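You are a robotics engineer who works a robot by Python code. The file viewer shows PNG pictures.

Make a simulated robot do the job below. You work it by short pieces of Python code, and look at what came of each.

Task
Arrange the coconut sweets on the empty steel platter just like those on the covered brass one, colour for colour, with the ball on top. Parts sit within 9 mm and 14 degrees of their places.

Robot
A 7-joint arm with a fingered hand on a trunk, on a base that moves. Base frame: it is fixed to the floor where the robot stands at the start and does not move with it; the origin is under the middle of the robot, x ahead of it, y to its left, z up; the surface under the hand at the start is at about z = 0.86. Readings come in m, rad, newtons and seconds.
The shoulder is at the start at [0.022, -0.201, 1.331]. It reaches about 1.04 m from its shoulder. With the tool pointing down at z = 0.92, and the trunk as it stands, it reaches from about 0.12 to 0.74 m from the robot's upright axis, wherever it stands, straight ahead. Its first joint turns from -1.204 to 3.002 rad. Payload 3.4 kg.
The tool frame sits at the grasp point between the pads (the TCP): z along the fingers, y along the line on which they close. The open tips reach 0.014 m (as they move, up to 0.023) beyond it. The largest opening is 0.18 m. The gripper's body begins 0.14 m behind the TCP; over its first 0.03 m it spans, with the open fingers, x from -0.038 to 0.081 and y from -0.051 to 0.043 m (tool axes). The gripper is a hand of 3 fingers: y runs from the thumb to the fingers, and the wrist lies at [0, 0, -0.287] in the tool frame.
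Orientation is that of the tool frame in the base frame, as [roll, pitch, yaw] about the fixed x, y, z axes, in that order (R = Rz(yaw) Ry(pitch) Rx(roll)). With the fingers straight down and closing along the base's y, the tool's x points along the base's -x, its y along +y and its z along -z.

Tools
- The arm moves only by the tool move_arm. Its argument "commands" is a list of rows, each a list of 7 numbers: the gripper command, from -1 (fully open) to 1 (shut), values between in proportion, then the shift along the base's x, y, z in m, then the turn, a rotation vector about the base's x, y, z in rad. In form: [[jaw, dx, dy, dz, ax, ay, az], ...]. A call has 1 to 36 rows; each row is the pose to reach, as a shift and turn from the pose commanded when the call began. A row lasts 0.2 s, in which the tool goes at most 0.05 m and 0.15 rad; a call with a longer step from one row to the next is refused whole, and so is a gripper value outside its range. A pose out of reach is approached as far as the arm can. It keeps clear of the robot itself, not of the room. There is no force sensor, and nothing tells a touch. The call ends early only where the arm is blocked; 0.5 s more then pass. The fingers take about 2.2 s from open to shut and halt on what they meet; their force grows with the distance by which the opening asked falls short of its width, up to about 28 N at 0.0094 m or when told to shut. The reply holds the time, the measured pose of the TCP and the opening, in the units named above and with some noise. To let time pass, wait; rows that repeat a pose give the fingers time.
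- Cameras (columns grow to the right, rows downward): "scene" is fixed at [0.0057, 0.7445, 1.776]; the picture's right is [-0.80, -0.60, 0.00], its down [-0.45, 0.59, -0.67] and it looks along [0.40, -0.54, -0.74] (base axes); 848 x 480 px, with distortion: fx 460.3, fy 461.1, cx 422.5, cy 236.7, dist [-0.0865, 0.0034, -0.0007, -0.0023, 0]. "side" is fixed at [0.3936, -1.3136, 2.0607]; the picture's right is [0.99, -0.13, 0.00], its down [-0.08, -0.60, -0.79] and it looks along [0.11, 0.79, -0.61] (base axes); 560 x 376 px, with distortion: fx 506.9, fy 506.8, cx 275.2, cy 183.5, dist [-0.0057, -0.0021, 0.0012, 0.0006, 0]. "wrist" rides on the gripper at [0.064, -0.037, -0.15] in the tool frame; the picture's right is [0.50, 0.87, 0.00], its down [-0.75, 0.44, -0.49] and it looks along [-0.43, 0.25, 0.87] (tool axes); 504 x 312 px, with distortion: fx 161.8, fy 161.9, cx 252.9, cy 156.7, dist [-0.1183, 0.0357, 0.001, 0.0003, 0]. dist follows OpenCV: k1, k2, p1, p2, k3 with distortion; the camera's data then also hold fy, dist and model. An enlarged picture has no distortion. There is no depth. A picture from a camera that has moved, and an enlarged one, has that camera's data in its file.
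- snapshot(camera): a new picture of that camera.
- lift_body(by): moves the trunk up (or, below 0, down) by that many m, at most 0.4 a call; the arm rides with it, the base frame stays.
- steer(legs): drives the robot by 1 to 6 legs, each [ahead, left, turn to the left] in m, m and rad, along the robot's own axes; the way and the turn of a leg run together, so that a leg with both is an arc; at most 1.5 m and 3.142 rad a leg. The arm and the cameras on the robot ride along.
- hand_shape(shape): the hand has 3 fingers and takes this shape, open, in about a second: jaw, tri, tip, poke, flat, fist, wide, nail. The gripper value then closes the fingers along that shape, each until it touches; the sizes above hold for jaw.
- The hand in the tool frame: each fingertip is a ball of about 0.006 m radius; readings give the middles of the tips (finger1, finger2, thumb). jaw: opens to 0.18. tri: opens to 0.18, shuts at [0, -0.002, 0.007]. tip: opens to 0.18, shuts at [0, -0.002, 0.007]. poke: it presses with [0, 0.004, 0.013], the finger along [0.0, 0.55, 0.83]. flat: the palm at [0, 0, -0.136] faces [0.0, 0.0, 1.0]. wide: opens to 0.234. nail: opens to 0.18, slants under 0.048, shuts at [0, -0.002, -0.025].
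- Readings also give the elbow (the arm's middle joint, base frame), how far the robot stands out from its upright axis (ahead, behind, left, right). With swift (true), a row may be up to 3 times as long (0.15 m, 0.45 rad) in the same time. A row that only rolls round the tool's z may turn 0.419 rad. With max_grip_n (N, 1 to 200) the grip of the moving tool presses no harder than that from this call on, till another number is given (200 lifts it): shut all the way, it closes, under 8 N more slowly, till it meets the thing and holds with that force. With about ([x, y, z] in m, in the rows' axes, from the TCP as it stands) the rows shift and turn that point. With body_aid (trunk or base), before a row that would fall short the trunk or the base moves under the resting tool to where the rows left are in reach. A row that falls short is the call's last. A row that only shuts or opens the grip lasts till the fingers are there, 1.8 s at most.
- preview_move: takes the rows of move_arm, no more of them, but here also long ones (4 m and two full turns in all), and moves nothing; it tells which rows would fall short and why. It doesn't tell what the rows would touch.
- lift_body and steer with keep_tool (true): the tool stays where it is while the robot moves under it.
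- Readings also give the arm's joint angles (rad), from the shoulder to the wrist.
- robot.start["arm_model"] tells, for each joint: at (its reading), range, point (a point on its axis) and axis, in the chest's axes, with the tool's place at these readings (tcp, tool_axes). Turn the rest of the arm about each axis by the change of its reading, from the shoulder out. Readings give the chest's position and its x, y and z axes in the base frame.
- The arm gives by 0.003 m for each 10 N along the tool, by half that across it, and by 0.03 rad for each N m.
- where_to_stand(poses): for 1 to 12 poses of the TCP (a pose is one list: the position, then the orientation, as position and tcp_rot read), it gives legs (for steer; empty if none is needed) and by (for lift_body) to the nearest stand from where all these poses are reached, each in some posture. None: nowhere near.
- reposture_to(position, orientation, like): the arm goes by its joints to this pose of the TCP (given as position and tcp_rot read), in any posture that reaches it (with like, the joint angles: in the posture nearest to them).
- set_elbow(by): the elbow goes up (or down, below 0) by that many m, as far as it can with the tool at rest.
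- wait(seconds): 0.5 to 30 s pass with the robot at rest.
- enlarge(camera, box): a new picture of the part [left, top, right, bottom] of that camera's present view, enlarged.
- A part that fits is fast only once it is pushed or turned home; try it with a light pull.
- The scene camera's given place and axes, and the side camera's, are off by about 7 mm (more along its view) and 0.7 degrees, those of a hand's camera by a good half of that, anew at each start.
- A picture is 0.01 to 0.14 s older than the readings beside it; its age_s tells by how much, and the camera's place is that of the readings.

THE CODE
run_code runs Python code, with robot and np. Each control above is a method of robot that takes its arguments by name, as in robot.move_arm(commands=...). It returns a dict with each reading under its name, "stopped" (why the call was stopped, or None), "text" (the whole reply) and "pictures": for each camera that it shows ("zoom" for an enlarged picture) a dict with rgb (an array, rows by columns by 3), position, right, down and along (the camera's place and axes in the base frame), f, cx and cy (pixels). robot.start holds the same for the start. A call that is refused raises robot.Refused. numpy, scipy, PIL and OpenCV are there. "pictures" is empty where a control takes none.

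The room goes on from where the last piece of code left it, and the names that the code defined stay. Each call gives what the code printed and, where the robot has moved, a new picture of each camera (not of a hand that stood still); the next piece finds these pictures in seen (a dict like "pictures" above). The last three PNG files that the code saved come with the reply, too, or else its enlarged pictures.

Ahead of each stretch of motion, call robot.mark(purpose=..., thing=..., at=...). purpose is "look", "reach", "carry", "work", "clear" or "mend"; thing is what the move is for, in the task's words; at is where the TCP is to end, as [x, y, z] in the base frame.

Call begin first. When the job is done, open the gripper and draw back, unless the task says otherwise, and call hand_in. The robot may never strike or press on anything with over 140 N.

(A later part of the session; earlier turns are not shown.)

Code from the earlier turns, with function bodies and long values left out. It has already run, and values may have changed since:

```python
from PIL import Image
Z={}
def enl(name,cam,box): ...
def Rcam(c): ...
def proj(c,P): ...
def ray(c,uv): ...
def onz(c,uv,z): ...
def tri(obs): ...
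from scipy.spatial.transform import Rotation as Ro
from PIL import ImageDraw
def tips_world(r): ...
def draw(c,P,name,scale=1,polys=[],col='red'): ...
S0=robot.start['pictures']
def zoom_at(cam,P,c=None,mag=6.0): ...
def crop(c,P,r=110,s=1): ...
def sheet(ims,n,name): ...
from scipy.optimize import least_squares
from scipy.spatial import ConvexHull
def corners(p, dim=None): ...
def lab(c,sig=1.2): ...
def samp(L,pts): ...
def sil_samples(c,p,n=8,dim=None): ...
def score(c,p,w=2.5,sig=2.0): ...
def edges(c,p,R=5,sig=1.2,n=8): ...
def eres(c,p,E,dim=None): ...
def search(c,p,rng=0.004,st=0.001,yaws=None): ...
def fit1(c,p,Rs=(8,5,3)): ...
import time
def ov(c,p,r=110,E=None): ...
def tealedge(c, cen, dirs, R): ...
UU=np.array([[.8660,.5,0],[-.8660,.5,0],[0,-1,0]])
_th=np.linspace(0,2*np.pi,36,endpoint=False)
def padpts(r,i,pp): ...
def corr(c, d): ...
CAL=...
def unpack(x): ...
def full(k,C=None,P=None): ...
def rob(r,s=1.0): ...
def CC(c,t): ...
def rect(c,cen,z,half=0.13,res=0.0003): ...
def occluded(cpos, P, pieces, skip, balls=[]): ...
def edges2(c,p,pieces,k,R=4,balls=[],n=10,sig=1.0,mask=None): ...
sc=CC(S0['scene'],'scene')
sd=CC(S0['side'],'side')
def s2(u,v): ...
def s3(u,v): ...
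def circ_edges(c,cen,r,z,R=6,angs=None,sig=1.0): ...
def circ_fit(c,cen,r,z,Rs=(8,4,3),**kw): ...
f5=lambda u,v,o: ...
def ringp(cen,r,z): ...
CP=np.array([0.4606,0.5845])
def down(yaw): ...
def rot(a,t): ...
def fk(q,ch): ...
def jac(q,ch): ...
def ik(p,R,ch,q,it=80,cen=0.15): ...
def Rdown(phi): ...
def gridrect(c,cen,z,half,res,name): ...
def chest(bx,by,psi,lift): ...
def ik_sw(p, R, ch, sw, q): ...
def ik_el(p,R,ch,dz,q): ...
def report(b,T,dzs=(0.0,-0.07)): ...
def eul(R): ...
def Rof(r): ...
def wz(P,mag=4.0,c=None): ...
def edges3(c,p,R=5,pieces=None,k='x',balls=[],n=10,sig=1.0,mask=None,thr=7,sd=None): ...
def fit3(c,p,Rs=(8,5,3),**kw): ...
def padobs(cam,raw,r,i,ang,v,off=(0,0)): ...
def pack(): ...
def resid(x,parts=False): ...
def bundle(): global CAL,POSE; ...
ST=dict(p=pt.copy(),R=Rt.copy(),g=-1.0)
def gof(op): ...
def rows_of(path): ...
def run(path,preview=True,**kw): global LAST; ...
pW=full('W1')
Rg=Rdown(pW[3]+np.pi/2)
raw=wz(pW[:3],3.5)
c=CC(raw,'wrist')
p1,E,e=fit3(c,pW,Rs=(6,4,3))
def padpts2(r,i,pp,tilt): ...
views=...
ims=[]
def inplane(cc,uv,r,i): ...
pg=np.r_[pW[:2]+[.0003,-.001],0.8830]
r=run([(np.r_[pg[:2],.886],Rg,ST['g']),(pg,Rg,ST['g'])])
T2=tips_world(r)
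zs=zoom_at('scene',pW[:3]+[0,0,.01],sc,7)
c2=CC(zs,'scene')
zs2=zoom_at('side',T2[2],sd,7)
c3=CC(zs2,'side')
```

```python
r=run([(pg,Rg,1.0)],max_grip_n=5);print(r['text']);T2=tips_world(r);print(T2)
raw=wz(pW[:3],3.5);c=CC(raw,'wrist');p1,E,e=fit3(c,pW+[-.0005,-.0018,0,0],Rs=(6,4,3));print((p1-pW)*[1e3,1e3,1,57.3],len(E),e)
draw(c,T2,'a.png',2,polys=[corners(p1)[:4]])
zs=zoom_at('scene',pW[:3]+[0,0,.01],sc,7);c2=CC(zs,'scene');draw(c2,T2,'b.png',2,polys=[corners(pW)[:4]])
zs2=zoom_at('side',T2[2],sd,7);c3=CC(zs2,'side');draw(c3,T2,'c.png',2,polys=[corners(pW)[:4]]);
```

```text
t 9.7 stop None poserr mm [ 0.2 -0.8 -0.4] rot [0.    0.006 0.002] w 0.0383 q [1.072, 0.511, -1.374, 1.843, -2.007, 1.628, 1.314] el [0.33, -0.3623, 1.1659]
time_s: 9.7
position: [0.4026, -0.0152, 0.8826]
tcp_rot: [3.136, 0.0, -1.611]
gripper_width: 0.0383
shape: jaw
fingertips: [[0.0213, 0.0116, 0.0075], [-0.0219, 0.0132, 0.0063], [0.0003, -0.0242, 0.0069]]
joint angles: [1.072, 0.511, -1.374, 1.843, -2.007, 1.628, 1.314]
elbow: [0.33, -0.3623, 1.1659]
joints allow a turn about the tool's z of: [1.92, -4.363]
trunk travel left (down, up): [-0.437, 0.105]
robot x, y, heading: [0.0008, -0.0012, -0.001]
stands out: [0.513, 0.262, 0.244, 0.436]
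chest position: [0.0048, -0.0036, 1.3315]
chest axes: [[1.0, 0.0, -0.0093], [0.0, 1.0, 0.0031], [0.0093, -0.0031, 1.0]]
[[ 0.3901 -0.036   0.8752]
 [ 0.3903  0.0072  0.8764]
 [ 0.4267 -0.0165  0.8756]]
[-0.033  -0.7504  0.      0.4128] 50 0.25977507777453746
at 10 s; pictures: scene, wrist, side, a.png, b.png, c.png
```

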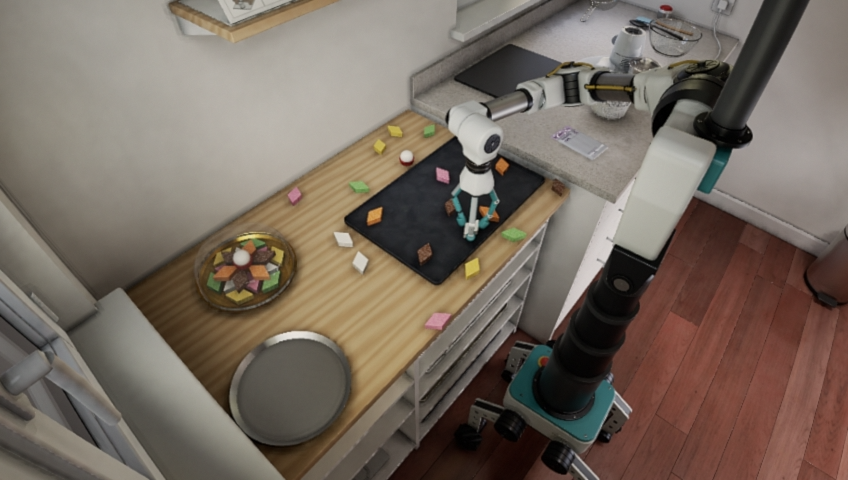

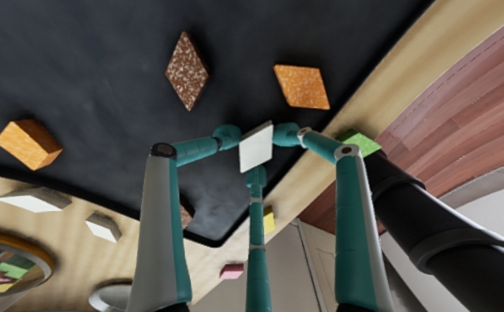

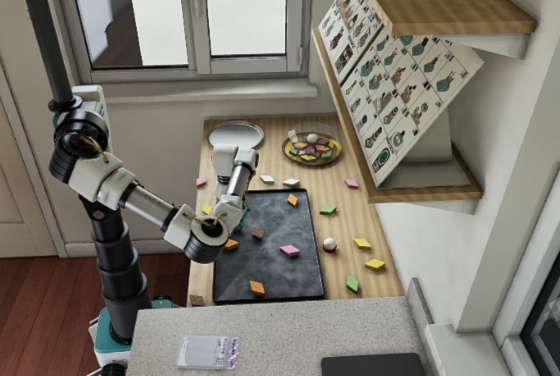

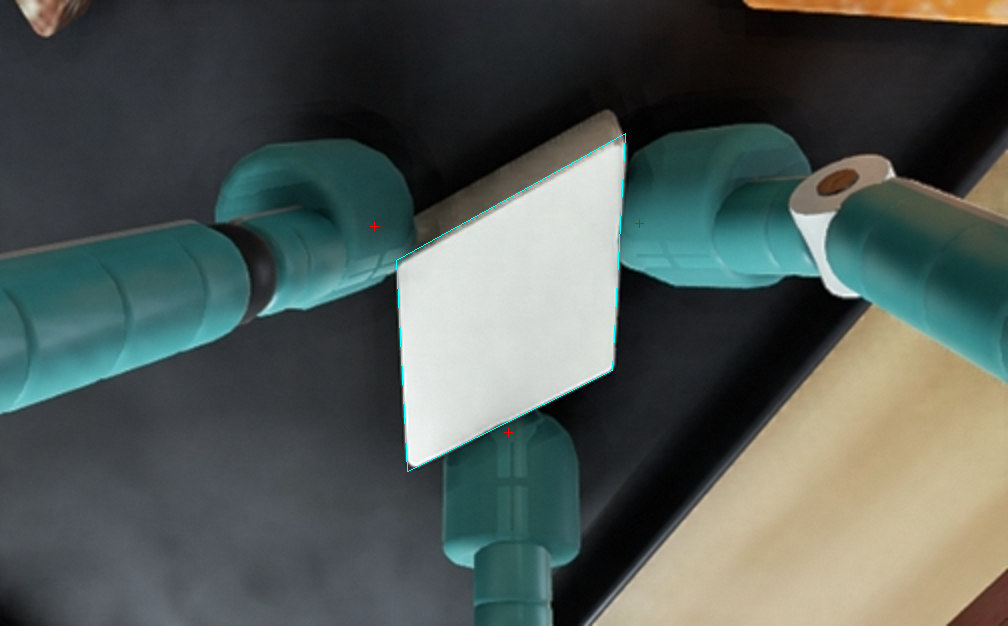

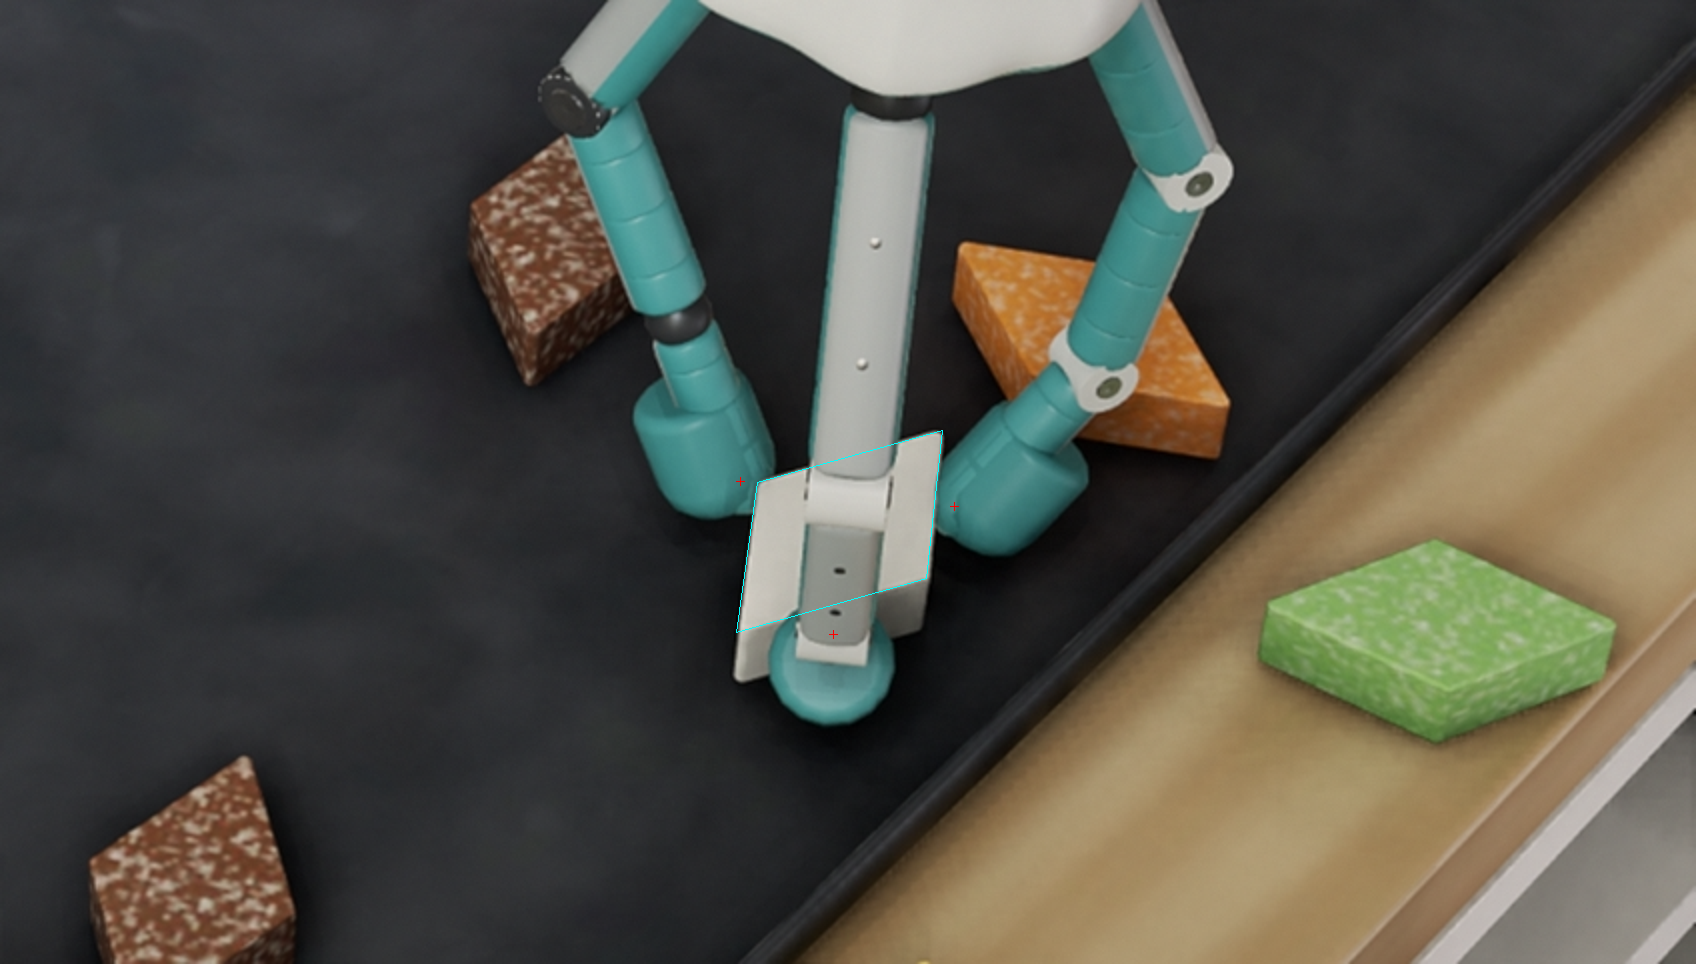

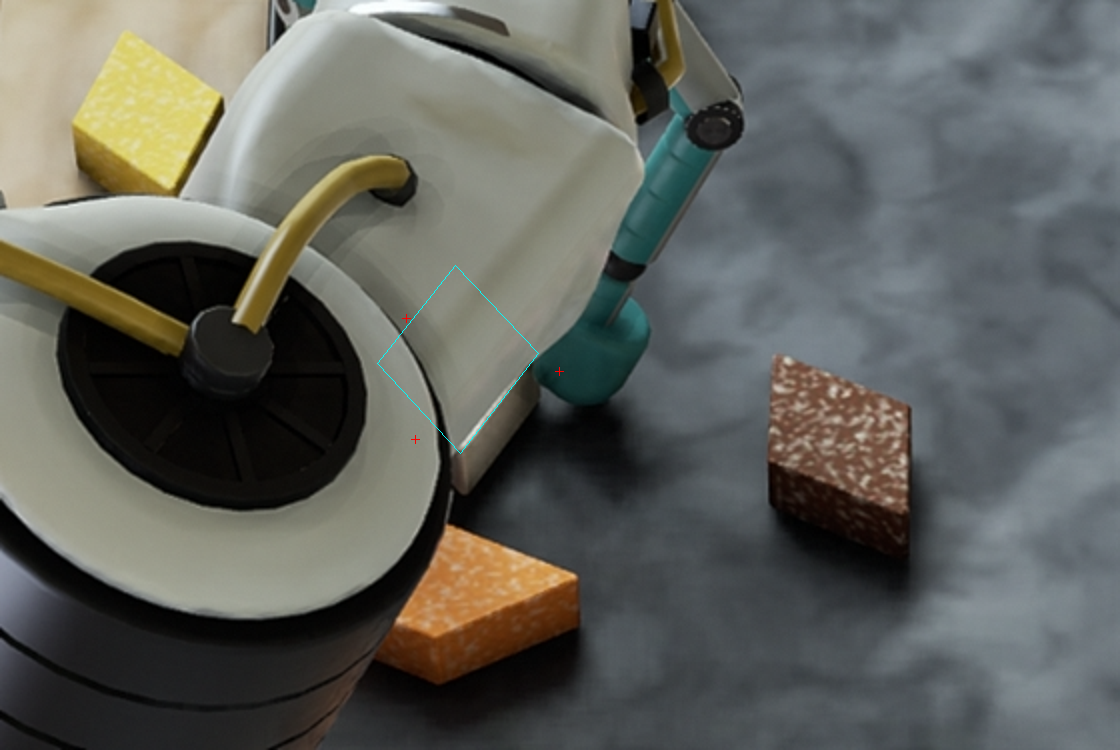

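```python
sc=CC(S0['scene'],'scene');sd=CC(S0['side'],'side');DIM=list(CAL['dim'])
ZT=CAL['zt'];ZF=ZT+0.004
x,e,n=circ_fit(CC(Z['steel6'],'scene'),CP,.114,ZF);print(x,e,n);CP=x[:2]
a_=CC(Z['sill_scene'],'scene');b_=CC(Z['sill_side'],'side')
for zz in(1.005,1.01,1.015): print(zz,onz(a_,[[314,41],[500,257],[690,478]],zz)[:,:2].ravel(),onz(b_,[s2(936,247),s2(400,265),s2(10,274)],zz)[:,:2].ravel())
SL=onz(a_,[[314,41],[690,478]],1.01)[:,:2];NS=np.array([SL[1,1]-SL[0,1],SL[0,0]-SL[1,0]]);NS/=np.linalg.norm(NS);DS=SL[0]@NS;print(NS,DS-CP@NS)
print('wall',onz(b_,[s2(35,482),s2(1100,445)],ZT)[:,:2]@NS-DS)
# hand model (tool frame) as spheres
def hand_model(Rr):
    pads=[];links=[];dR=Rr-0.0255
    for i in range(3):
        u=UU[i];w=np.cross([0,0,1],u);ez=np.array([0,0,1.]);tilt=-np.radians((28 if i==2 else 40)-dR*520)
        t=u*Rr+ez*.007;ax=ez*np.cos(tilt)+u*np.sin(tilt);uo=u*np.cos(tilt)-ez*np.sin(tilt)
        pads.append([*t,.006])
        for a in np.linspace(0,2*np.pi,16,endpoint=False):
            for s in(-.001,-.006,-.011,-.016): pads.append([*(t+uo*.0056+(uo*np.cos(a)+w*np.sin(a))*.0068+ax*s),.0045])
        J=[t,t-ax*.037,u*((.066 if i==2 else .068)+dR*.25)-ez*.073,u*.031-ez*.142]
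        for a,b,r0 in((J[0],J[1],.007),(J[1],J[2],.008),(J[2],J[3],.0085)):
            for s in np.linspace(0.25,1,7): links.append([*(a+s*(b-a)),r0])
    for a in np.linspace(0,2*np.pi,12,endpoint=False):
        for zz in(-.146,-.175): links.append([.035*np.cos(a),.035*np.sin(a),zz,.01])
    links.append([.064,-.037,-.155,.022])
    for zz in(-.22,-.287,-.31): links.append([0,0,zz,.06])
    return np.array(pads),np.array(links)
HG=hand_model(.0255);HO=hand_model(.0295)
def sd_piece(X,p):
    c,s=np.cos(p[3]),np.sin(p[3]);dx=X[:,0]-p[0];dy=X[:,1]-p[1];u=abs(dx*c+dy*s);v=abs(-dx*s+dy*c)
    a,b=DIM[:2];t=np.clip(((a-u)*a+v*b)/(a*a+b*b),0,1);d=np.hypot(u-(a-a*t),v-b*t)*np.where(u/a+v/b<1,-1,1)
    dz=X[:,2]-p[2];return np.where((d>0)&(dz>0),np.hypot(d,dz),np.maximum(d,dz))
def sd_platter(X):
    r=np.hypot(X[:,0]-CP[0],X[:,1]-CP[1]);z=X[:,2]-ZF;a=np.array([.114,0]);b=np.array([.126,.0105]);d=b-a
    t=np.clip(((r-a[0])*d[0]+z*d[1])/(d@d),0,1);dd=np.hypot(r-a[0]-t*d[0],z-t*d[1])*np.where((t<1)&(z<(r-.114)*d[1]/d[0]),-1,1)
    return np.minimum(z,dd)
def sd_sill(X):
    h=DS-X[:,:2]@NS;v=np.maximum(X[:,2]-1.011,0.978-X[:,2]);d=np.where((h>0)&(v>0),np.hypot(h,v),np.maximum(h,v));return np.minimum(d,h+0.045)
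def spot(kind,ang):
    a=np.radians(ang);r={'i':.0467,'o':.081,'u':.0467}[kind]
    return np.array([CP[0]+r*np.cos(a),CP[1]+r*np.sin(a),ZF+DIM[2]*(2 if kind=='u' else 1),a+(np.pi/2 if kind=='o' else 0)])
GH=0.0115 # tip centres over the sweet's underside
def place_pose(p,phi,lean,lift):
    # lean: xy vector (rad) toward which the hand's top leans; lift: height of lowest corner
    ang=np.linalg.norm(lean);Rl=rot(np.array([-lean[1],lean[0],0])/ang,ang) if ang>1e-9 else np.eye(3)
    C=corners(p,[DIM[0]-.001,DIM[1],DIM[2]])[4:];cen=C.mean(0);Cr=(C-cen)@Rl.T;k=Cr[:,2].argmin()
    o=C[k]-Cr[k]+[0,0,lift]
    return o+Rl@np.array([0,0,GH+.007]),Rl@Rdown(phi),(o+Rl@[0,0,DIM[2]/2])[2]-(cen[2]+DIM[2]/2)
def clear(tp,R,others,H=(HG,HO)):
    dn=dp=ds=1
    for pads,links in H:
        X=pads[:,:3]@R.T+tp;L=links[:,:3]@R.T+tp
        for o in others:
            if np.hypot(*(o[:2]-tp[:2]))<.1: dn=min(dn,(sd_piece(X,o)-pads[:,3]).min(),(sd_piece(L[:49],o)-links[:49,3]).min())
        dp=min(dp,(sd_platter(X)-pads[:,3]).min());ds=min(ds,(sd_sill(L)-links[:,3]).min())
    return dn,dp,ds
def best_place(p,others,sides=(1,-1),mn=0.0005,ms=.010,maxlean=20):
    res=[]
    for sgn in sides:
        phi=p[3]+sgn*np.pi/2;best=None
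        for la in range(0,maxlean+1,2):
            for da in (range(0,360,15) if la else [0]):
                lean=np.radians(la)*np.array([np.cos(phi+np.radians(da)),np.sin(phi+np.radians(da))])
                tp,R,dr=place_pose(p,phi,lean,0)
                if best and dr>best[0]: continue
                for lift in np.arange(0,.018,.001):
                    if best and dr+lift*1.3+la*2e-5>=best[0]: break
                    c=clear(tp+[0,0,lift],R,others)
                    if c[2]<ms-.004: break
                    if c[0]>=mn and c[1]>=0 and c[2]>=ms: best=(dr+lift*1.3+la*2e-5,sgn,la,da,lift,dr+lift,c);break
        if best: res.append(best)
    return sorted(res)
A0=8.9
def trial(order):
    placed=[]
    for kind,ang in order:
        p=spot(kind,ang);res=best_place(p,placed);placed.append(p)
        print(kind,ang,' || '.join('side %d lean %d dir %d lift %.0f drop %.1f clr %s'%(b[1],b[2],b[3],b[4]*1e3,b[5]*1e3,(np.array(b[6])*1e3).round(0)) for b in res))
t=time.time()
trial([('i',98.9),('o',68.9),('o',128.9),('i',38.9),('i',158.9),('i',-21.1),('i',-141.1),('i',-81.1),('o',8.9),('o',-171.1),('o',-51.1),('o',-111.1),('u',68.9),('u',128.9),('u',8.9),('u',-171.1),('u',-51.1),('u',-111.1)]);print(time.time()-t)
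```

```text
[0.4621 0.5803 0.1137] 4.123199975328978e-05 76
1.005 [0.8401 0.6805 0.5074 0.7043 0.2593 0.7221] [0.8433 0.6939 0.5439 0.7129 0.3289 0.7313]
1.01 [0.8347 0.6809 0.5042 0.7045 0.2577 0.7222] [0.8412 0.6844 0.5432 0.7032 0.3292 0.7216]
1.015 [0.8293 0.6813 0.5009 0.7047 0.256  0.7224] [0.839  0.6749 0.5425 0.6936 0.3295 0.7119]
[0.0715 0.9974] 0.12696060728838177
wall [0.0331 0.0364]
i 98.9 side -1 lean 2 dir 150 lift 0 drop 0.6 clr [1000.    0.   15.] || side 1 lean 2 dir 150 lift 0 drop 0.6 clr [1000.    0.   29.]
o 68.9 side -1 lean 20 dir 255 lift 0 drop 10.6 clr [ 1.  1. 11.] || side 1 lean 20 dir 30 lift 11 drop 16.4 clr [ 1.  5. 12.]
o 128.9 side -1 lean 14 dir 90 lift 1 drop 8.8 clr [ 1.  1. 11.] || side 1 lean 14 dir 270 lift 1 drop 8.8 clr [ 1.  1. 30.]
i 38.9 side -1 lean 12 dir 0 lift 1 drop 5.0 clr [ 1.  1. 41.] || side 1 lean 18 dir 180 lift 5 drop 10.7 clr [ 2.  1. 44.]
i 158.9 side 1 lean 12 dir 0 lift 1 drop 5.0 clr [ 1.  1. 61.] || side -1 lean 18 dir 180 lift 5 drop 10.7 clr [ 2.  1. 85.]
i -21.1 side -1 lean 12 dir 0 lift 1 drop 5.0 clr [ 1.  1. 89.] || side 1 lean 16 dir 225 lift 0 drop 6.2 clr [  1.   0. 108.]
i -141.1 side 1 lean 12 dir 0 lift 1 drop 5.0 clr [ 1.  1. 99.] || side -1 lean 16 dir 135 lift 0 drop 6.2 clr [  1.   0. 114.]
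i -81.1 side -1 lean 14 dir 90 lift 1 drop 8.8 clr [  1.   1. 138.] || side 1 lean 14 dir 270 lift 1 drop 8.8 clr [  1.   1. 123.]
o 8.9 side -1 lean 12 dir 0 lift 1 drop 5.0 clr [ 1.  1. 37.] || side 1 lean 8 dir 180 lift 11 drop 13.7 clr [ 1.  1. 47.]
o -171.1 side -1 lean 12 dir 0 lift 1 drop 5.0 clr [ 1.  1. 94.] || side 1 lean 8 dir 180 lift 11 drop 13.7 clr [ 1.  1. 74.]
o -51.1 side -1 lean 12 dir 0 lift 1 drop 5.0 clr [  1.   1. 125.] || side 1 lean 8 dir 180 lift 11 drop 13.7 clr [  1.   1. 122.]
o -111.1 side -1 lean 12 dir 0 lift 1 drop 5.0 clr [  1.   1. 152.] || side 1 lean 8 dir 180 lift 11 drop 13.7 clr [  1.   1. 159.]
u 68.9 side -1 lean 2 dir 210 lift 0 drop 0.6 clr [ 1. 15. 23.] || side 1 lean 2 dir 135 lift 0 drop 0.8 clr [ 1. 15. 10.]
u 128.9 side 1 lean 12 dir 0 lift 1 drop 5.0 clr [ 1. 16. 53.] || side -1 lean 16 dir 135 lift 0 drop 6.2 clr [ 1. 15. 18.]
u 8.9 side -1 lean 12 dir 0 lift 1 drop 5.0 clr [ 1. 16. 64.] || side 1 lean 16 dir 225 lift 0 drop 6.2 clr [ 1. 15. 75.]
u -171.1 side 1 lean 12 dir 0 lift 1 drop 5.0 clr [ 1. 16. 85.] || side -1 lean 16 dir 135 lift 0 drop 6.2 clr [  1.  15. 107.]
u -51.1 side -1 lean 12 dir 0 lift 1 drop 5.0 clr [  1.  16. 122.] || side 1 lean 16 dir 225 lift 0 drop 6.2 clr [  1.  15. 115.]
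u -111.1 side -1 lean 14 dir 90 lift 1 drop 8.8 clr [  1.  16. 120.] || side 1 lean 14 dir 270 lift 1 drop 8.8 clr [  1.  16. 133.]
125.81420755386353
at 10 s; pictures: none, as the robot has not moved
```

```python
print('unit front at top',onz(sc,[s2(835,722),s2(1093,445)],0.825),'wheel outline',onz(CC(Z['base'],'scene'),[[181,345],[190,372],[215,383],[245,370]],0.055))
def leg_to(a,b):
    th=b[2]-a[2];d=rot([0,0,1],-a[2])[:2,:2]@(np.array(b[:2])-a[:2])
    V=np.eye(2) if abs(th)<1e-6 else np.array([[np.sin(th),-(1-np.cos(th))],[1-np.cos(th),np.sin(th)]])/th
    return [*map(float,np.linalg.solve(V,d)),float(th)]
def sweep(a,legs,n=20):
    a=np.array(a,float);out=[]
    for l in legs:
        for i in range(n):
            a=a+np.r_[rot([0,0,1],a[2]+l[2]/n/2)[:2,:2]@l[:2],l[2]]/n;out.append(a)
    return np.array(out)
FP=np.array([[.262,.243],[.262,-.243],[-.262,-.243],[-.262,.243]])
def base_clear(a):
    C=FP@rot([0,0,1],a[2])[:2,:2].T+a[:2]
    return min((0.315+0.075*C[:,1]-C[:,0]).min(),(0.77-0.07*C[:,0]-C[:,1]).min(),(C[:,1]+0.385+np.maximum(0,0.146-C[:,0])).min())
a0=np.array(r['robot x, y, heading']);SB=np.array([0.015,0.06,np.radians(78)])
for mid in([-.07,.03,25],[-.075,.04,30],[-.08,.05,35]):
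    m=np.array([mid[0],mid[1],np.radians(mid[2])]);legs=[leg_to(a0,m),leg_to(m,SB)];sw=sweep(a0,legs);print(np.round(legs,3).tolist(),sw[-1],np.round([base_clear(a) for a in sw[::3]],3),base_clear(SB))
```

```text
unit front at top [[ 0.3009  0.3604  0.825 ]
 [ 0.2627 -0.2054  0.825 ]] wheel outline [[0.2472 0.2088 0.055 ]
 [0.2141 0.2336 0.055 ]
 [0.1749 0.2241 0.055 ]
 [0.1484 0.181  0.055 ]]
[[-0.063, 0.046, 0.437], [0.079, -0.05, 0.925]] [0.015  0.06   1.3614] [ 0.033  0.029  0.028  0.027  0.029  0.032  0.037  0.023  0.006 -0.005 -0.008 -0.003  0.009  0.028] 0.027768679816697894
[[-0.063, 0.06, 0.525], [0.071, -0.063, 0.838]] [0.015  0.06   1.3614] [0.032 0.026 0.023 0.023 0.025 0.029 0.036 0.026 0.012 0.003 0.    0.004 0.013 0.028] 0.027768679816697894
[[-0.063, 0.074, 0.612], [0.062, -0.075, 0.75]] [0.015  0.06   1.3614] [0.031 0.023 0.019 0.019 0.021 0.028 0.037 0.031 0.019 0.011 0.009 0.01  0.017 0.028] 0.027768679816697894
at 10 s; pictures: none, as the robot has not moved
```

```python
FP=np.array([[.262,.225],[.262,-.225],[-.262,-.225],[-.262,.225],[.12,.243],[.12,-.243],[-.12,.243],[-.12,-.243]])
def base_clear(a):
    C=FP@rot([0,0,1],a[2])[:2,:2].T+a[:2]
    return min((0.288+0.066*C[:,1]-C[:,0]).min(),(0.75-0.07*C[:,0]-C[:,1]).min(),(C[:,1]+0.385+np.maximum(0,0.146-C[:,0])).min())
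SB=np.array([-0.005,0.035,np.radians(81)])
w=[a0,np.array([-.085,.02,np.radians(18)]),np.array([-.07,.035,np.radians(55)]),SB]
legs=[leg_to(w[i],w[i+1]) for i in range(3)];sw=sweep(a0,legs);print(np.round(legs,3).tolist(),sw[-1],np.round([base_clear(a) for a in sw[::4]],3),base_clear(SB))
def inhand(p,r):  # sweet's top centre and heading in the tool frame
    R=Rof(r);d=R.T@np.array([np.cos(p[3]),np.sin(p[3]),0]);return R.T@(p[:3]-np.array(r['position'])),np.degrees((np.arctan2(d[1],d[0])+np.pi/2)%np.pi-np.pi/2)
print('in hand',inhand(p1,r))
def smooth_path(wps,g,vmax=0.046,wmax=0.14,acc=0.016,vend=0.006,vstart=0.008,blend=0.03,Rs=None):
    # wps: list of (p,R) after the present pose; corners are rounded; returns rows with eased speed
    P=[ST['p']]+[w[0] for w in wps];Rr=[ST['R']]+[w[1] for w in wps]
    rv=[np.zeros(3)]
    for i in range(1,len(Rr)): rv.append(Ro.from_matrix(Rr[i]@Rr[i-1].T).as_rotvec())
    L=[0]+[max(np.linalg.norm(P[i]-P[i-1]),np.linalg.norm(rv[i])*vmax/wmax,1e-6) for i in range(1,len(P))];S=np.cumsum(L)
    def raw(s):
        s=min(max(s,0),S[-1]);i=min(max(np.searchsorted(S,s),1),len(S)-1);t=(s-S[i-1])/L[i]
        return P[i-1]+t*(P[i]-P[i-1]),Ro.from_rotvec(t*rv[i]).as_matrix()@Rr[i-1]
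    def at(s):
        b=min(blend,s*.6,(S[-1]-s)*.6);o=np.linspace(-b,b,9);X=[raw(s+x) for x in o]
        return np.mean([x[0] for x in X],0),Ro.from_matrix([x[1] for x in X]).mean().as_matrix()
    up=[];dn=[];v=vstart;u=vend
    while sum(up)+sum(dn)<S[-1]:
        if v<=u: up.append(v);v=min(vmax,v+acc)
        else: dn.append(u);u=min(vmax,u*1.5+.003,u+acc)
    steps=np.array(up+dn[::-1]);ss=np.cumsum(steps)*S[-1]/steps.sum()
    return [(*at(s),g) for s in ss]
robot.mark(purpose='carry',thing='white coconut sweet',at=[.506,.563,.884])
path=smooth_path([(pg+[0,0,.05],Rg),(np.array([.47,-.2,.97]),Rg)],1.0);print(len(path))
r=run(path);print(r['fingertips'])
r=robot.steer(legs=legs);print(r['text']);LAST=r
```

```text
[[-0.082, 0.034, 0.315], [0.021, 0.003, 0.646], [0.025, -0.061, 0.454]] [-0.005   0.035   1.4137] [0.011 0.016 0.022 0.03  0.039 0.042 0.029 0.021 0.019 0.024 0.031 0.029 0.031 0.034 0.041] 0.04184319313775209
in hand (array([-0.001 ,  0.0006,  0.0025]), np.float64(-0.2847831653223719))
10
t 12.2 stop None poserr mm [0.5 0.4 0.7] rot [0.001 0.006 0.002] w 0.0382 q [1.187, 0.916, -1.244, 1.827, -1.794, 1.644, 0.902] el [0.2645, -0.4897, 1.2438]
[[0.0213, 0.0116, 0.0075], [-0.0219, 0.0132, 0.0063], [0.0003, -0.0242, 0.0069]]
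time_s: 17.2
position: [0.2548, 0.4761, 0.9706]
tcp_rot: [3.138, 0.0, -0.173]
gripper_width: 0.0382
shape: jaw
fingertips: [[0.021, 0.0111, 0.0052], [-0.0206, 0.0116, 0.0056], [0.0001, -0.025, 0.0074]]
joint angles: [1.189, 0.915, -1.244, 1.827, -1.796, 1.646, 0.904]
elbow: [0.5121, 0.2305, 1.2424]
trunk travel left (down, up): [-0.437, 0.106]
robot x, y, heading: [-0.01, 0.0346, 1.439]
stands out: [0.572, 0.28, 0.27, 0.574]
chest position: [-0.0019, 0.0407, 1.3302]
chest axes: [[0.1347, 0.9908, -0.0093], [-0.9909, 0.1347, 0.0047], [0.0059, 0.0085, 0.9999]]
at 17 s; pictures: scene, wrist, side
```

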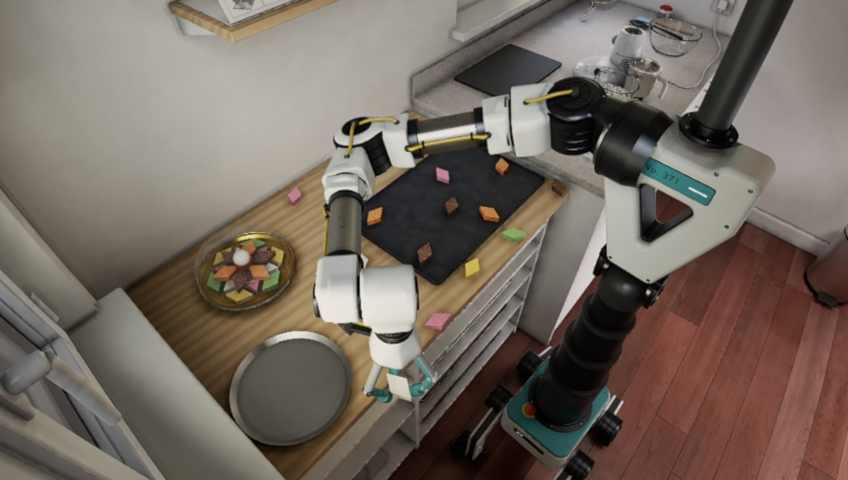

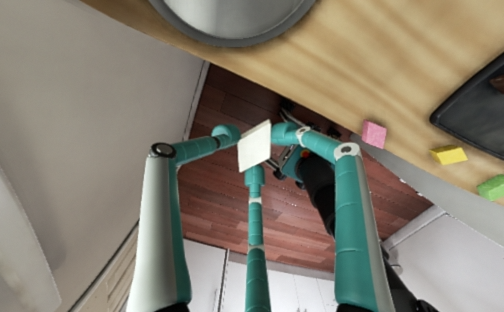

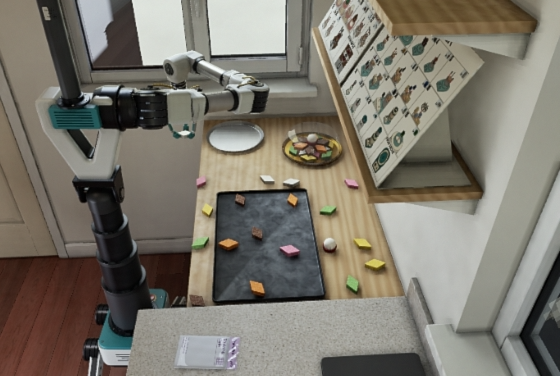

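```python
ST.update(p=np.array(r['position']),R=Rof(r))
T2=tips_world(r)
def held_corners(r,h):
    # h: top centre in tool frame (3), rotvec in tool frame (3)
    a,b,hh=DIM;L=np.array([[a,0,0],[0,-b,0],[-a,0,0],[0,b,0]]);L=np.r_[L,L+[0,0,hh]]
    return (L@Ro.from_rotvec(h[3:]).as_matrix().T+h[:3])@Rof(r).T+np.array(r['position'])
h0=np.array([-.001,.0006,.0025,0,0,0])
raw=wz(T2.mean(0),3.5);c=CC(raw,'wrist');draw(c,T2,'a.png',2,polys=[held_corners(r,h0)[:4]])
c2=CC(zoom_at('scene',T2.mean(0),sc,7),'scene');draw(c2,T2,'b.png',2,polys=[held_corners(r,h0)[:4]])
c3=CC(zoom_at('side',T2.mean(0),sd,7),'side');draw(c3,T2,'c.png',2,polys=[held_corners(r,h0)[:4],held_corners(r,h0)[4:]])
for k in['P3','Y3']:
    cc=CC(wz(full(k)[:3],5),'wrist');p=search(cc,full(k),rng=.01,st=.001,yaws=[full(k)[3]]);p1,E,e=fit3(cc,p,Rs=(5,3));print(k,(p1-full(k))*[1e3,1e3,1,57.3],len(E),e)
```

```text
P3 [-0.753  -0.7137  0.      0.0158] 50 0.24914693252012426
Y3 [-1.1914 -0.2498  0.     -0.0496] 60 0.4558946532857142
at 17 s; pictures: a.png, b.png, c.png
```

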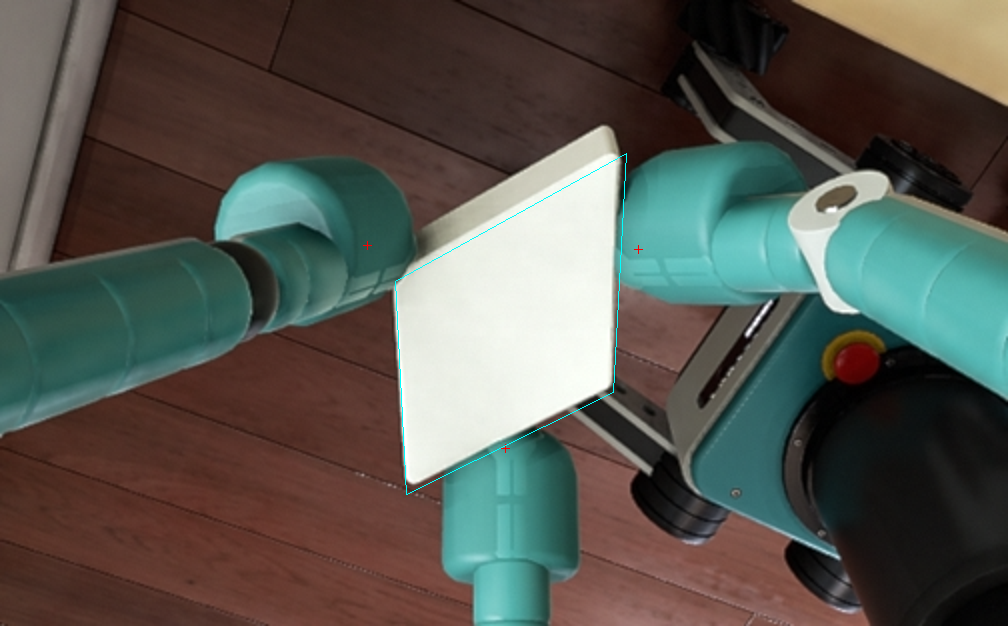

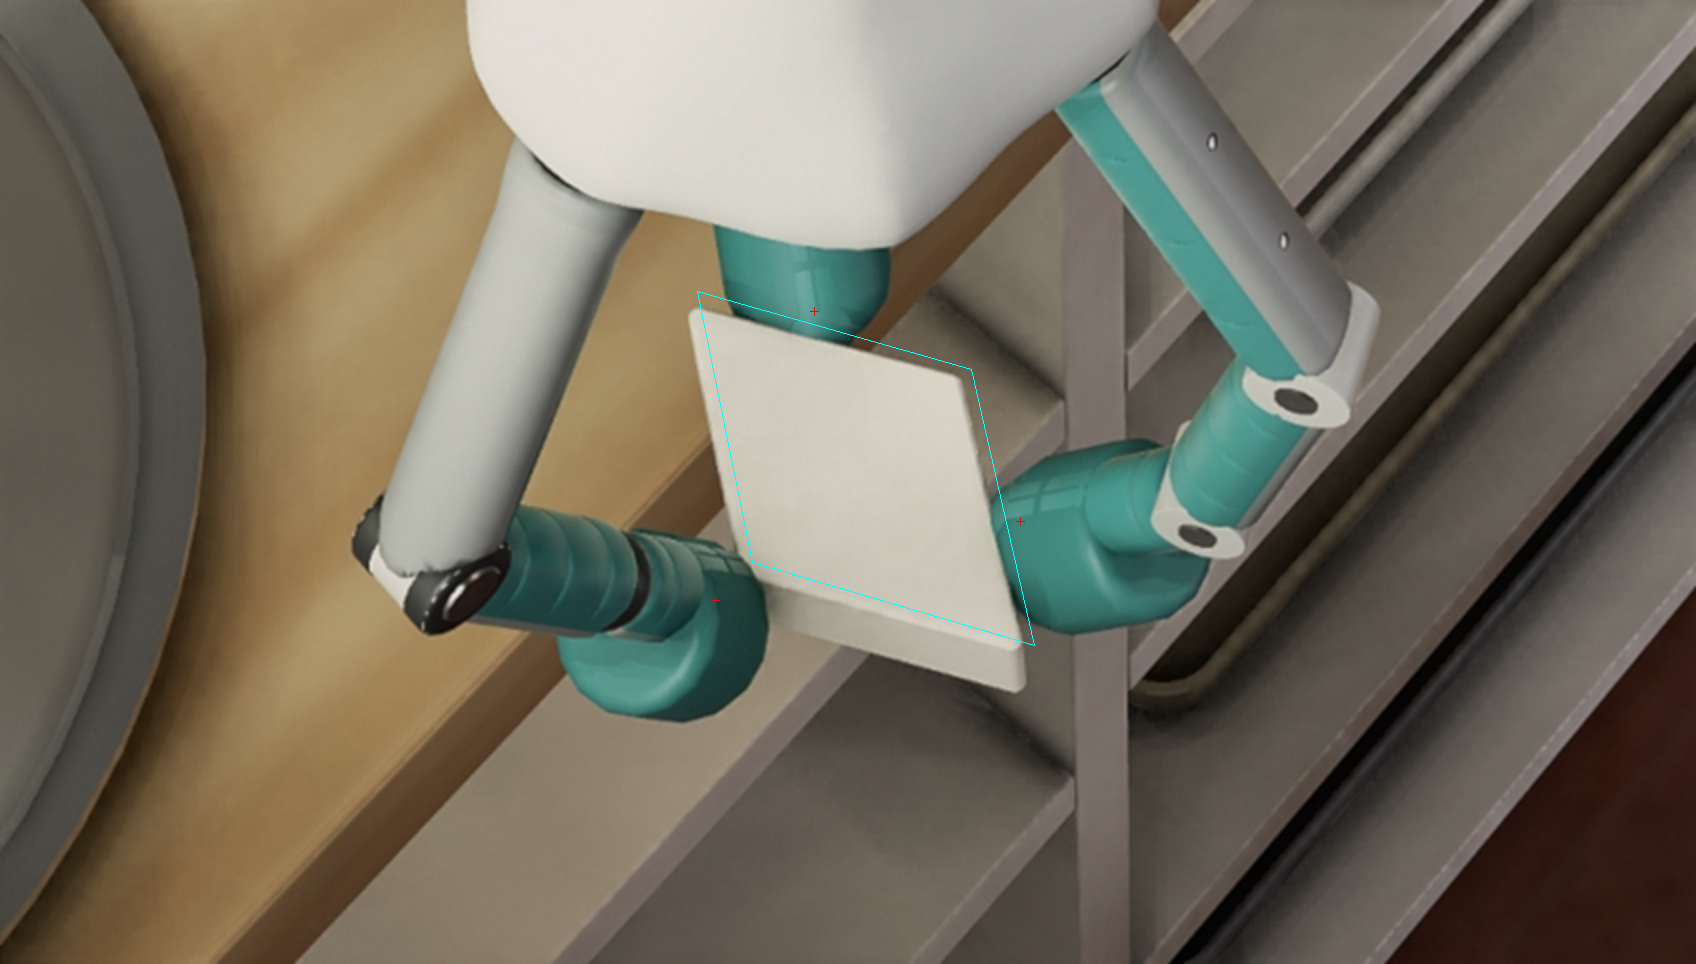

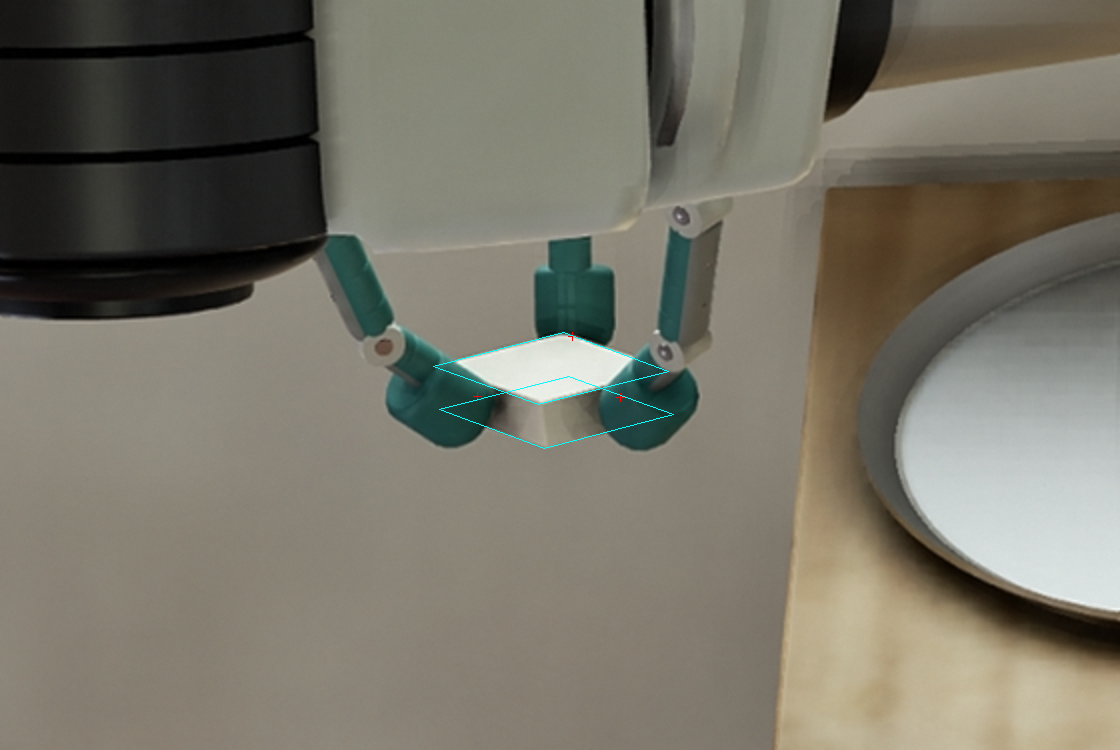

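```python
def mount(c,r): R=Rof(r);return R.T@(c['position']-np.array(r['position'])),Rcam(c)@R
print(mount(S0['wrist'],robot.start));print(mount(raw,r));print(mount(seen['wrist'],r))
for i in range(3):
    s_=robot.snapshot(camera='wrist');print(s_.keys(),s_['pictures']['wrist']['position'],s_['pictures']['wrist']['along'])
MP=np.array([.064,-.037,-.15]);
def toolcam(raw):
    o=dict(raw);o['position']=MP.copy();o['right'],o['down'],o['along']=MR;return CC(o,'wrist')
_r=np.array([.5,.866,0]);_a=np.array([-.866*np.sin(.5145),.5*np.sin(.5145),np.cos(.5145)]);MR=np.array([_r,np.cross(_a,_r),_a]);print(MR)
def hcorn(h):
    a,b,hh=DIM;L=np.array([[a,0,0],[0,-b,0],[-a,0,0],[0,b,0]]);L=np.r_[L,L+[0,0,hh]]
    return L@Ro.from_rotvec(h[3:]).as_matrix().T+h[:3]
def edgesC(c,C,R,ed,n=14,sig=1.0,thr=7):
    q=proj(c,C);L=lab(c,sig);out=[];ts=np.arange(-R-1,R+1.01,.25)
    for i,j in ed:
        d=q[j]-q[i];Tn=d/np.linalg.norm(d);N=np.array([Tn[1],-Tn[0]])
        for t in np.linspace(.1,.9,n):
            P=q[i]+t*d;pr=samp(L,P+np.arange(-4,4.1,2)[:,None,None]*Tn+ts[None,:,None]*N).mean(0);g=np.linalg.norm(pr[8:]-pr[:-8],axis=1);m=g.argmax()
            if 0<m<len(g)-1 and g[m]>thr: out.append((i,j,*(P+ts[m+4]*N)))
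    return np.array(out).reshape(-1,4)
def eresC(c,C,E):
    q=proj(c,C);A=q[E[:,0].astype(int)];B=q[E[:,1].astype(int)];d=B-A;e=E[:,2:]-A
    return (d[:,0]*e[:,1]-d[:,1]*e[:,0])/np.linalg.norm(d,axis=1)
def fit_held(h0=np.array([-.001,.0006,.0025,0,0,0]),name='a.png',raw=None):
    raw=raw or robot.enlarge(camera='wrist',box=[205,112,307,180])['pictures']['zoom'];c=toolcam(raw);h=h0.copy()
    for R in(12,8,5,4):
        ed=[(0,1),(1,2),(2,3),(3,0),(4,5)] if R<8 else [(1,2),(2,3),(3,0),(4,5)]
        E=edgesC(c,hcorn(h),R,ed)
        rr=least_squares(lambda x:np.r_[rob(eresC(c,hcorn(x),E))/1.5,(x-h0)/[.003,.003,.002,.03,.03,.1]],h,x_scale='jac');h=rr.x
    im=draw(c,None,None,2,polys=[hcorn(h)[:4],hcorn(h)[4:6]]);d=ImageDraw.Draw(im)
    for e in E: u,v=(e[2:]+.5)*2-.5;d.ellipse([u-1.5,v-1.5,u+1.5,v+1.5],fill='red')
    if name: im.save(name)
    print('held mm',(h[:3]*1e3).round(1),'deg',np.degrees(h[3:]).round(1),len(E),np.median(abs(rr.fun[:-6]*1.5)).round(2));return h
h=fit_held()
```

```text
(array([ 0.0636, -0.0368, -0.1508]), array([[ 0.5004,  0.8658,  0.0029],
       [-0.7536,  0.4373, -0.4909],
       [-0.4263,  0.2435,  0.8712]]))
(array([ 0.0637, -0.0362, -0.149 ]), array([[ 0.4987,  0.8668, -0.0016],
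       [-0.754 ,  0.4328, -0.494 ],
       [-0.4276,  0.2476,  0.8694]]))
(array([ 0.0637, -0.0362, -0.149 ]), array([[ 0.4987,  0.8668, -0.0016],
       [-0.754 ,  0.4328, -0.494 ],
       [-0.4276,  0.2476,  0.8694]]))
dict_keys(['stopped', 'text', 'taken', 'pictures']) [0.3239 0.5013 1.1195] [-0.4644 -0.1734 -0.8685]
dict_keys(['stopped', 'text', 'taken', 'pictures']) [0.3239 0.5013 1.1195] [-0.4644 -0.1734 -0.8685]
dict_keys(['stopped', 'text', 'taken', 'pictures']) [0.3239 0.5013 1.1195] [-0.4644 -0.1734 -0.8685]
[[ 0.5     0.866   0.    ]
 [-0.7539  0.4353 -0.4921]
 [-0.4262  0.246   0.8705]]
held mm [-0.4 -1.2  3.2] deg [-1.3  0.  -0.7] 70 0.21
at 17 s; pictures: a.png
```

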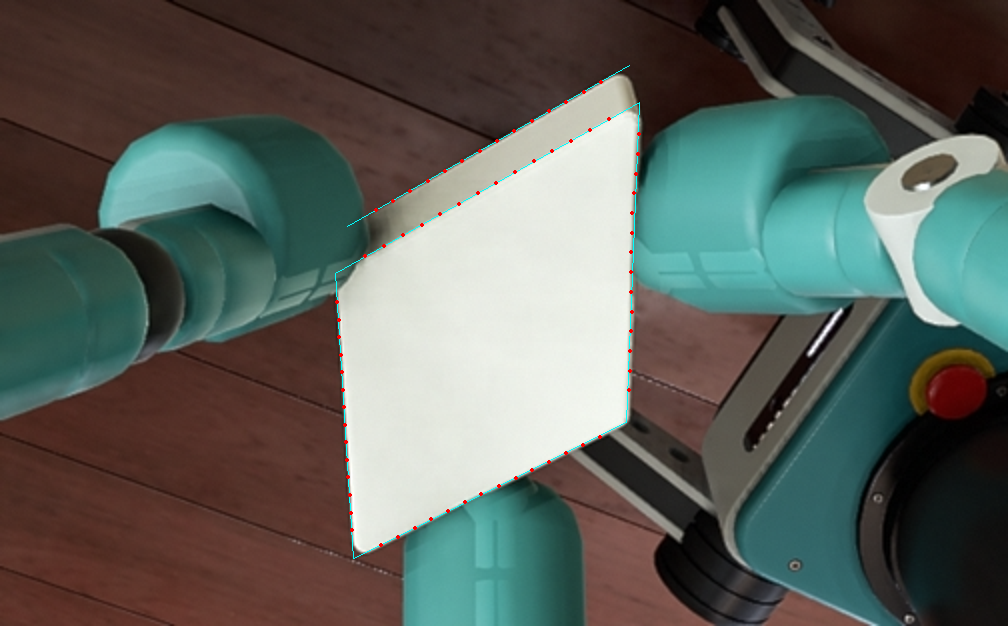

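```python
def camtcp(c):
    R=Rcam(c).T@MR;R=Ro.from_matrix(R).as_matrix();return np.array(c['position'])-R@MP,R
def tool_for(p,phi,h,lean=(0,0),lift=0.0):
    # tool pose that puts the held sweet (seat h) on place p, leaning about its lowest corner
    lean=np.array(lean,float);ang=np.linalg.norm(lean);Rl=rot(np.array([-lean[1],lean[0],0])/ang,ang) if ang>1e-9 else np.eye(3)
    C=corners(p,[DIM[0]-.001,DIM[1]-.0003,DIM[2]])[4:];cen=C.mean(0);Cr=(C-cen)@Rl.T;k=Cr[:,2].argmin()
    top=C[k]-Cr[k]+[0,0,lift]+Rl@[0,0,DIM[2]]
    R=Rl@Rdown(phi)@Ro.from_rotvec(h[3:]).as_matrix().T
    return top-R@h[:3],R
hh=h.copy();hh[3:5]=0
tgt=spot('i',-21.1);tp,tR=tool_for(tgt,np.radians(-111.1),hh,lift=0.02);print(tp)
path=smooth_path([(tp+[-.02,-.007,.04],tR),(tp,tR)],1.0);print(len(path))
r=run(path);print(r['fingertips']);print('camtcp',camtcp(r['pictures']['wrist'])[0]-tp)
```

```text
[0.5056 0.5622 0.9033]
11
t 19.9 stop None poserr mm [-0.2  0.1 -1.1] rot [-0.     0.001  0.001] w 0.0382 q [1.129, 0.988, -1.196, 1.134, -1.794, 1.464, 0.36] el [0.5271, 0.2076, 1.2401]
[[0.0209, 0.0111, 0.0071], [-0.0226, 0.0116, 0.0065], [0.0001, -0.025, 0.0074]]
Traceback (most recent call last):
  File "code38", line 14, in <module>
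    r=run(path);print(r['fingertips']);print('camtcp',camtcp(r['pictures']['wrist'])[0]-tp)
                                                             ~~~~~~~~~~~~~^^^^^^^^^
KeyError: 'wrist'
at 20 s; pictures: scene, wrist, side
```

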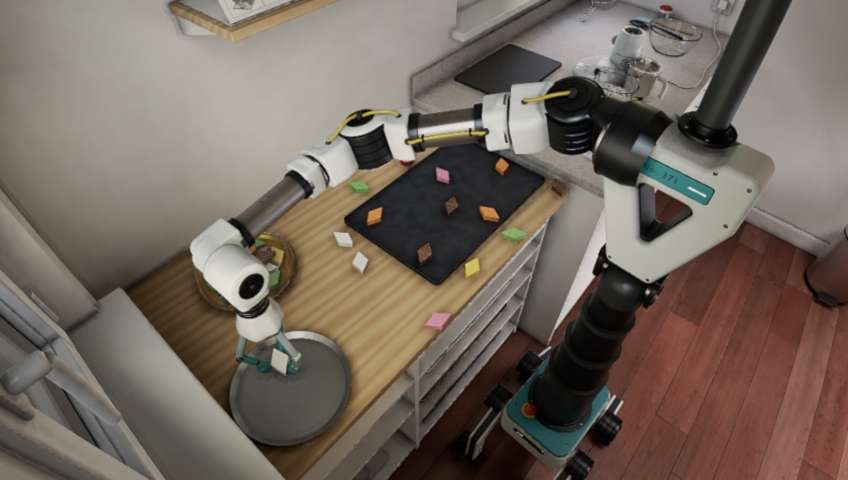

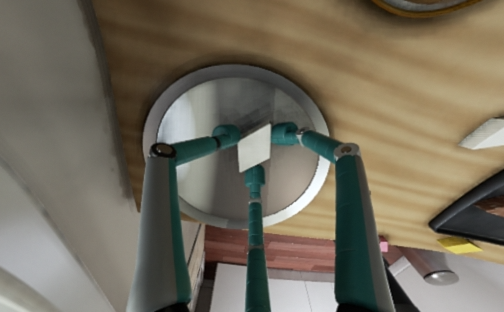

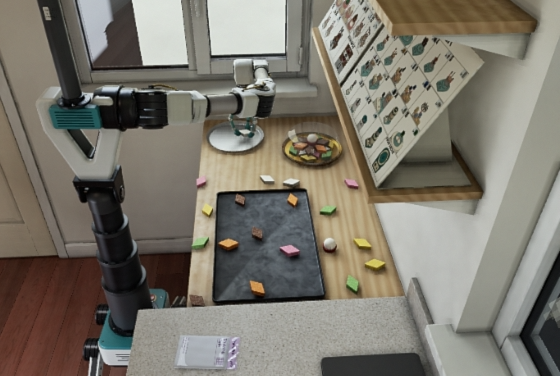

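```python
r=LAST;print('camtcp',camtcp(seen['wrist'])[0]-tp,Ro.from_matrix(camtcp(seen['wrist'])[1]@tR.T).as_rotvec())
h=fit_held(name=None)
cw=CC(robot.enlarge(camera='wrist',box=[130,55,345,240])['pictures']['zoom'],'wrist')
cdd=CC(zoom_at('side',np.r_[CP,ZF+.01],sd,6),'side');css=CC(zoom_at('scene',np.r_[CP,ZF],sc,3.5),'scene');st=CC(Z['steel6'],'scene')
for zz in(ZF-.003,ZF,ZF+.003): print('floor',round(zz,4),[np.r_[circ_fit(c,CP,.1137,zz,Rs=(5,3,2))[0]] for c in(cw,st,cdd)])
for zz in(ZF+.007,ZF+.01,ZF+.013): print('rim',round(zz,4),[np.r_[circ_fit(c,CP,.1253,zz,Rs=(5,3,2))[0]] for c in(cw,st,cdd)])
def ringp(cen,r,z): t=np.linspace(0,2*np.pi,120);return np.c_[cen[0]+r*np.cos(t),cen[1]+r*np.sin(t),np.full(120,z)]
pl=[ringp(CP,.1137,ZF),ringp(CP,.1253,ZF+.01)]
draw(cw,None,'a.png',3,polys=pl);draw(cdd,None,'b.png',2,polys=pl+[held_corners(r,h)[:4]]);draw(css,None,'c.png',2,polys=pl+[held_corners(r,h)[:4]]);
```

```text
camtcp [-0.0004 -0.0011  0.0004] [-0.0027  0.0017  0.0005]
held mm [-0.6 -1.1  3.3] deg [-0.7 -0.1 -0.8] 63 0.19
floor 0.8623 [array([0.4572, 0.5788, 0.1149]), array([0.4636, 0.5798, 0.114 ]), array([0.4611, 0.5837, 0.1124])]
floor 0.8653 [array([0.4591, 0.5787, 0.1131]), array([0.4621, 0.5803, 0.1137]), array([0.4605, 0.5803, 0.112 ])]
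floor 0.8683 [array([0.461 , 0.5787, 0.1113]), array([0.4606, 0.5808, 0.1133]), array([0.4619, 0.5759, 0.1131])]
rim 0.8723 [array([0.4574, 0.5797, 0.1277]), array([0.4634, 0.5797, 0.1256]), array([0.4618, 0.5858, 0.1251])]
rim 0.8753 [array([0.4595, 0.5796, 0.1256]), array([0.4619, 0.5803, 0.1251]), array([0.4616, 0.581 , 0.1248])]
rim 0.8783 [array([0.4615, 0.5795, 0.1235]), array([0.4604, 0.5808, 0.1247]), array([0.4615, 0.5762, 0.1245])]
at 20 s; pictures: a.png, b.png, c.png
```

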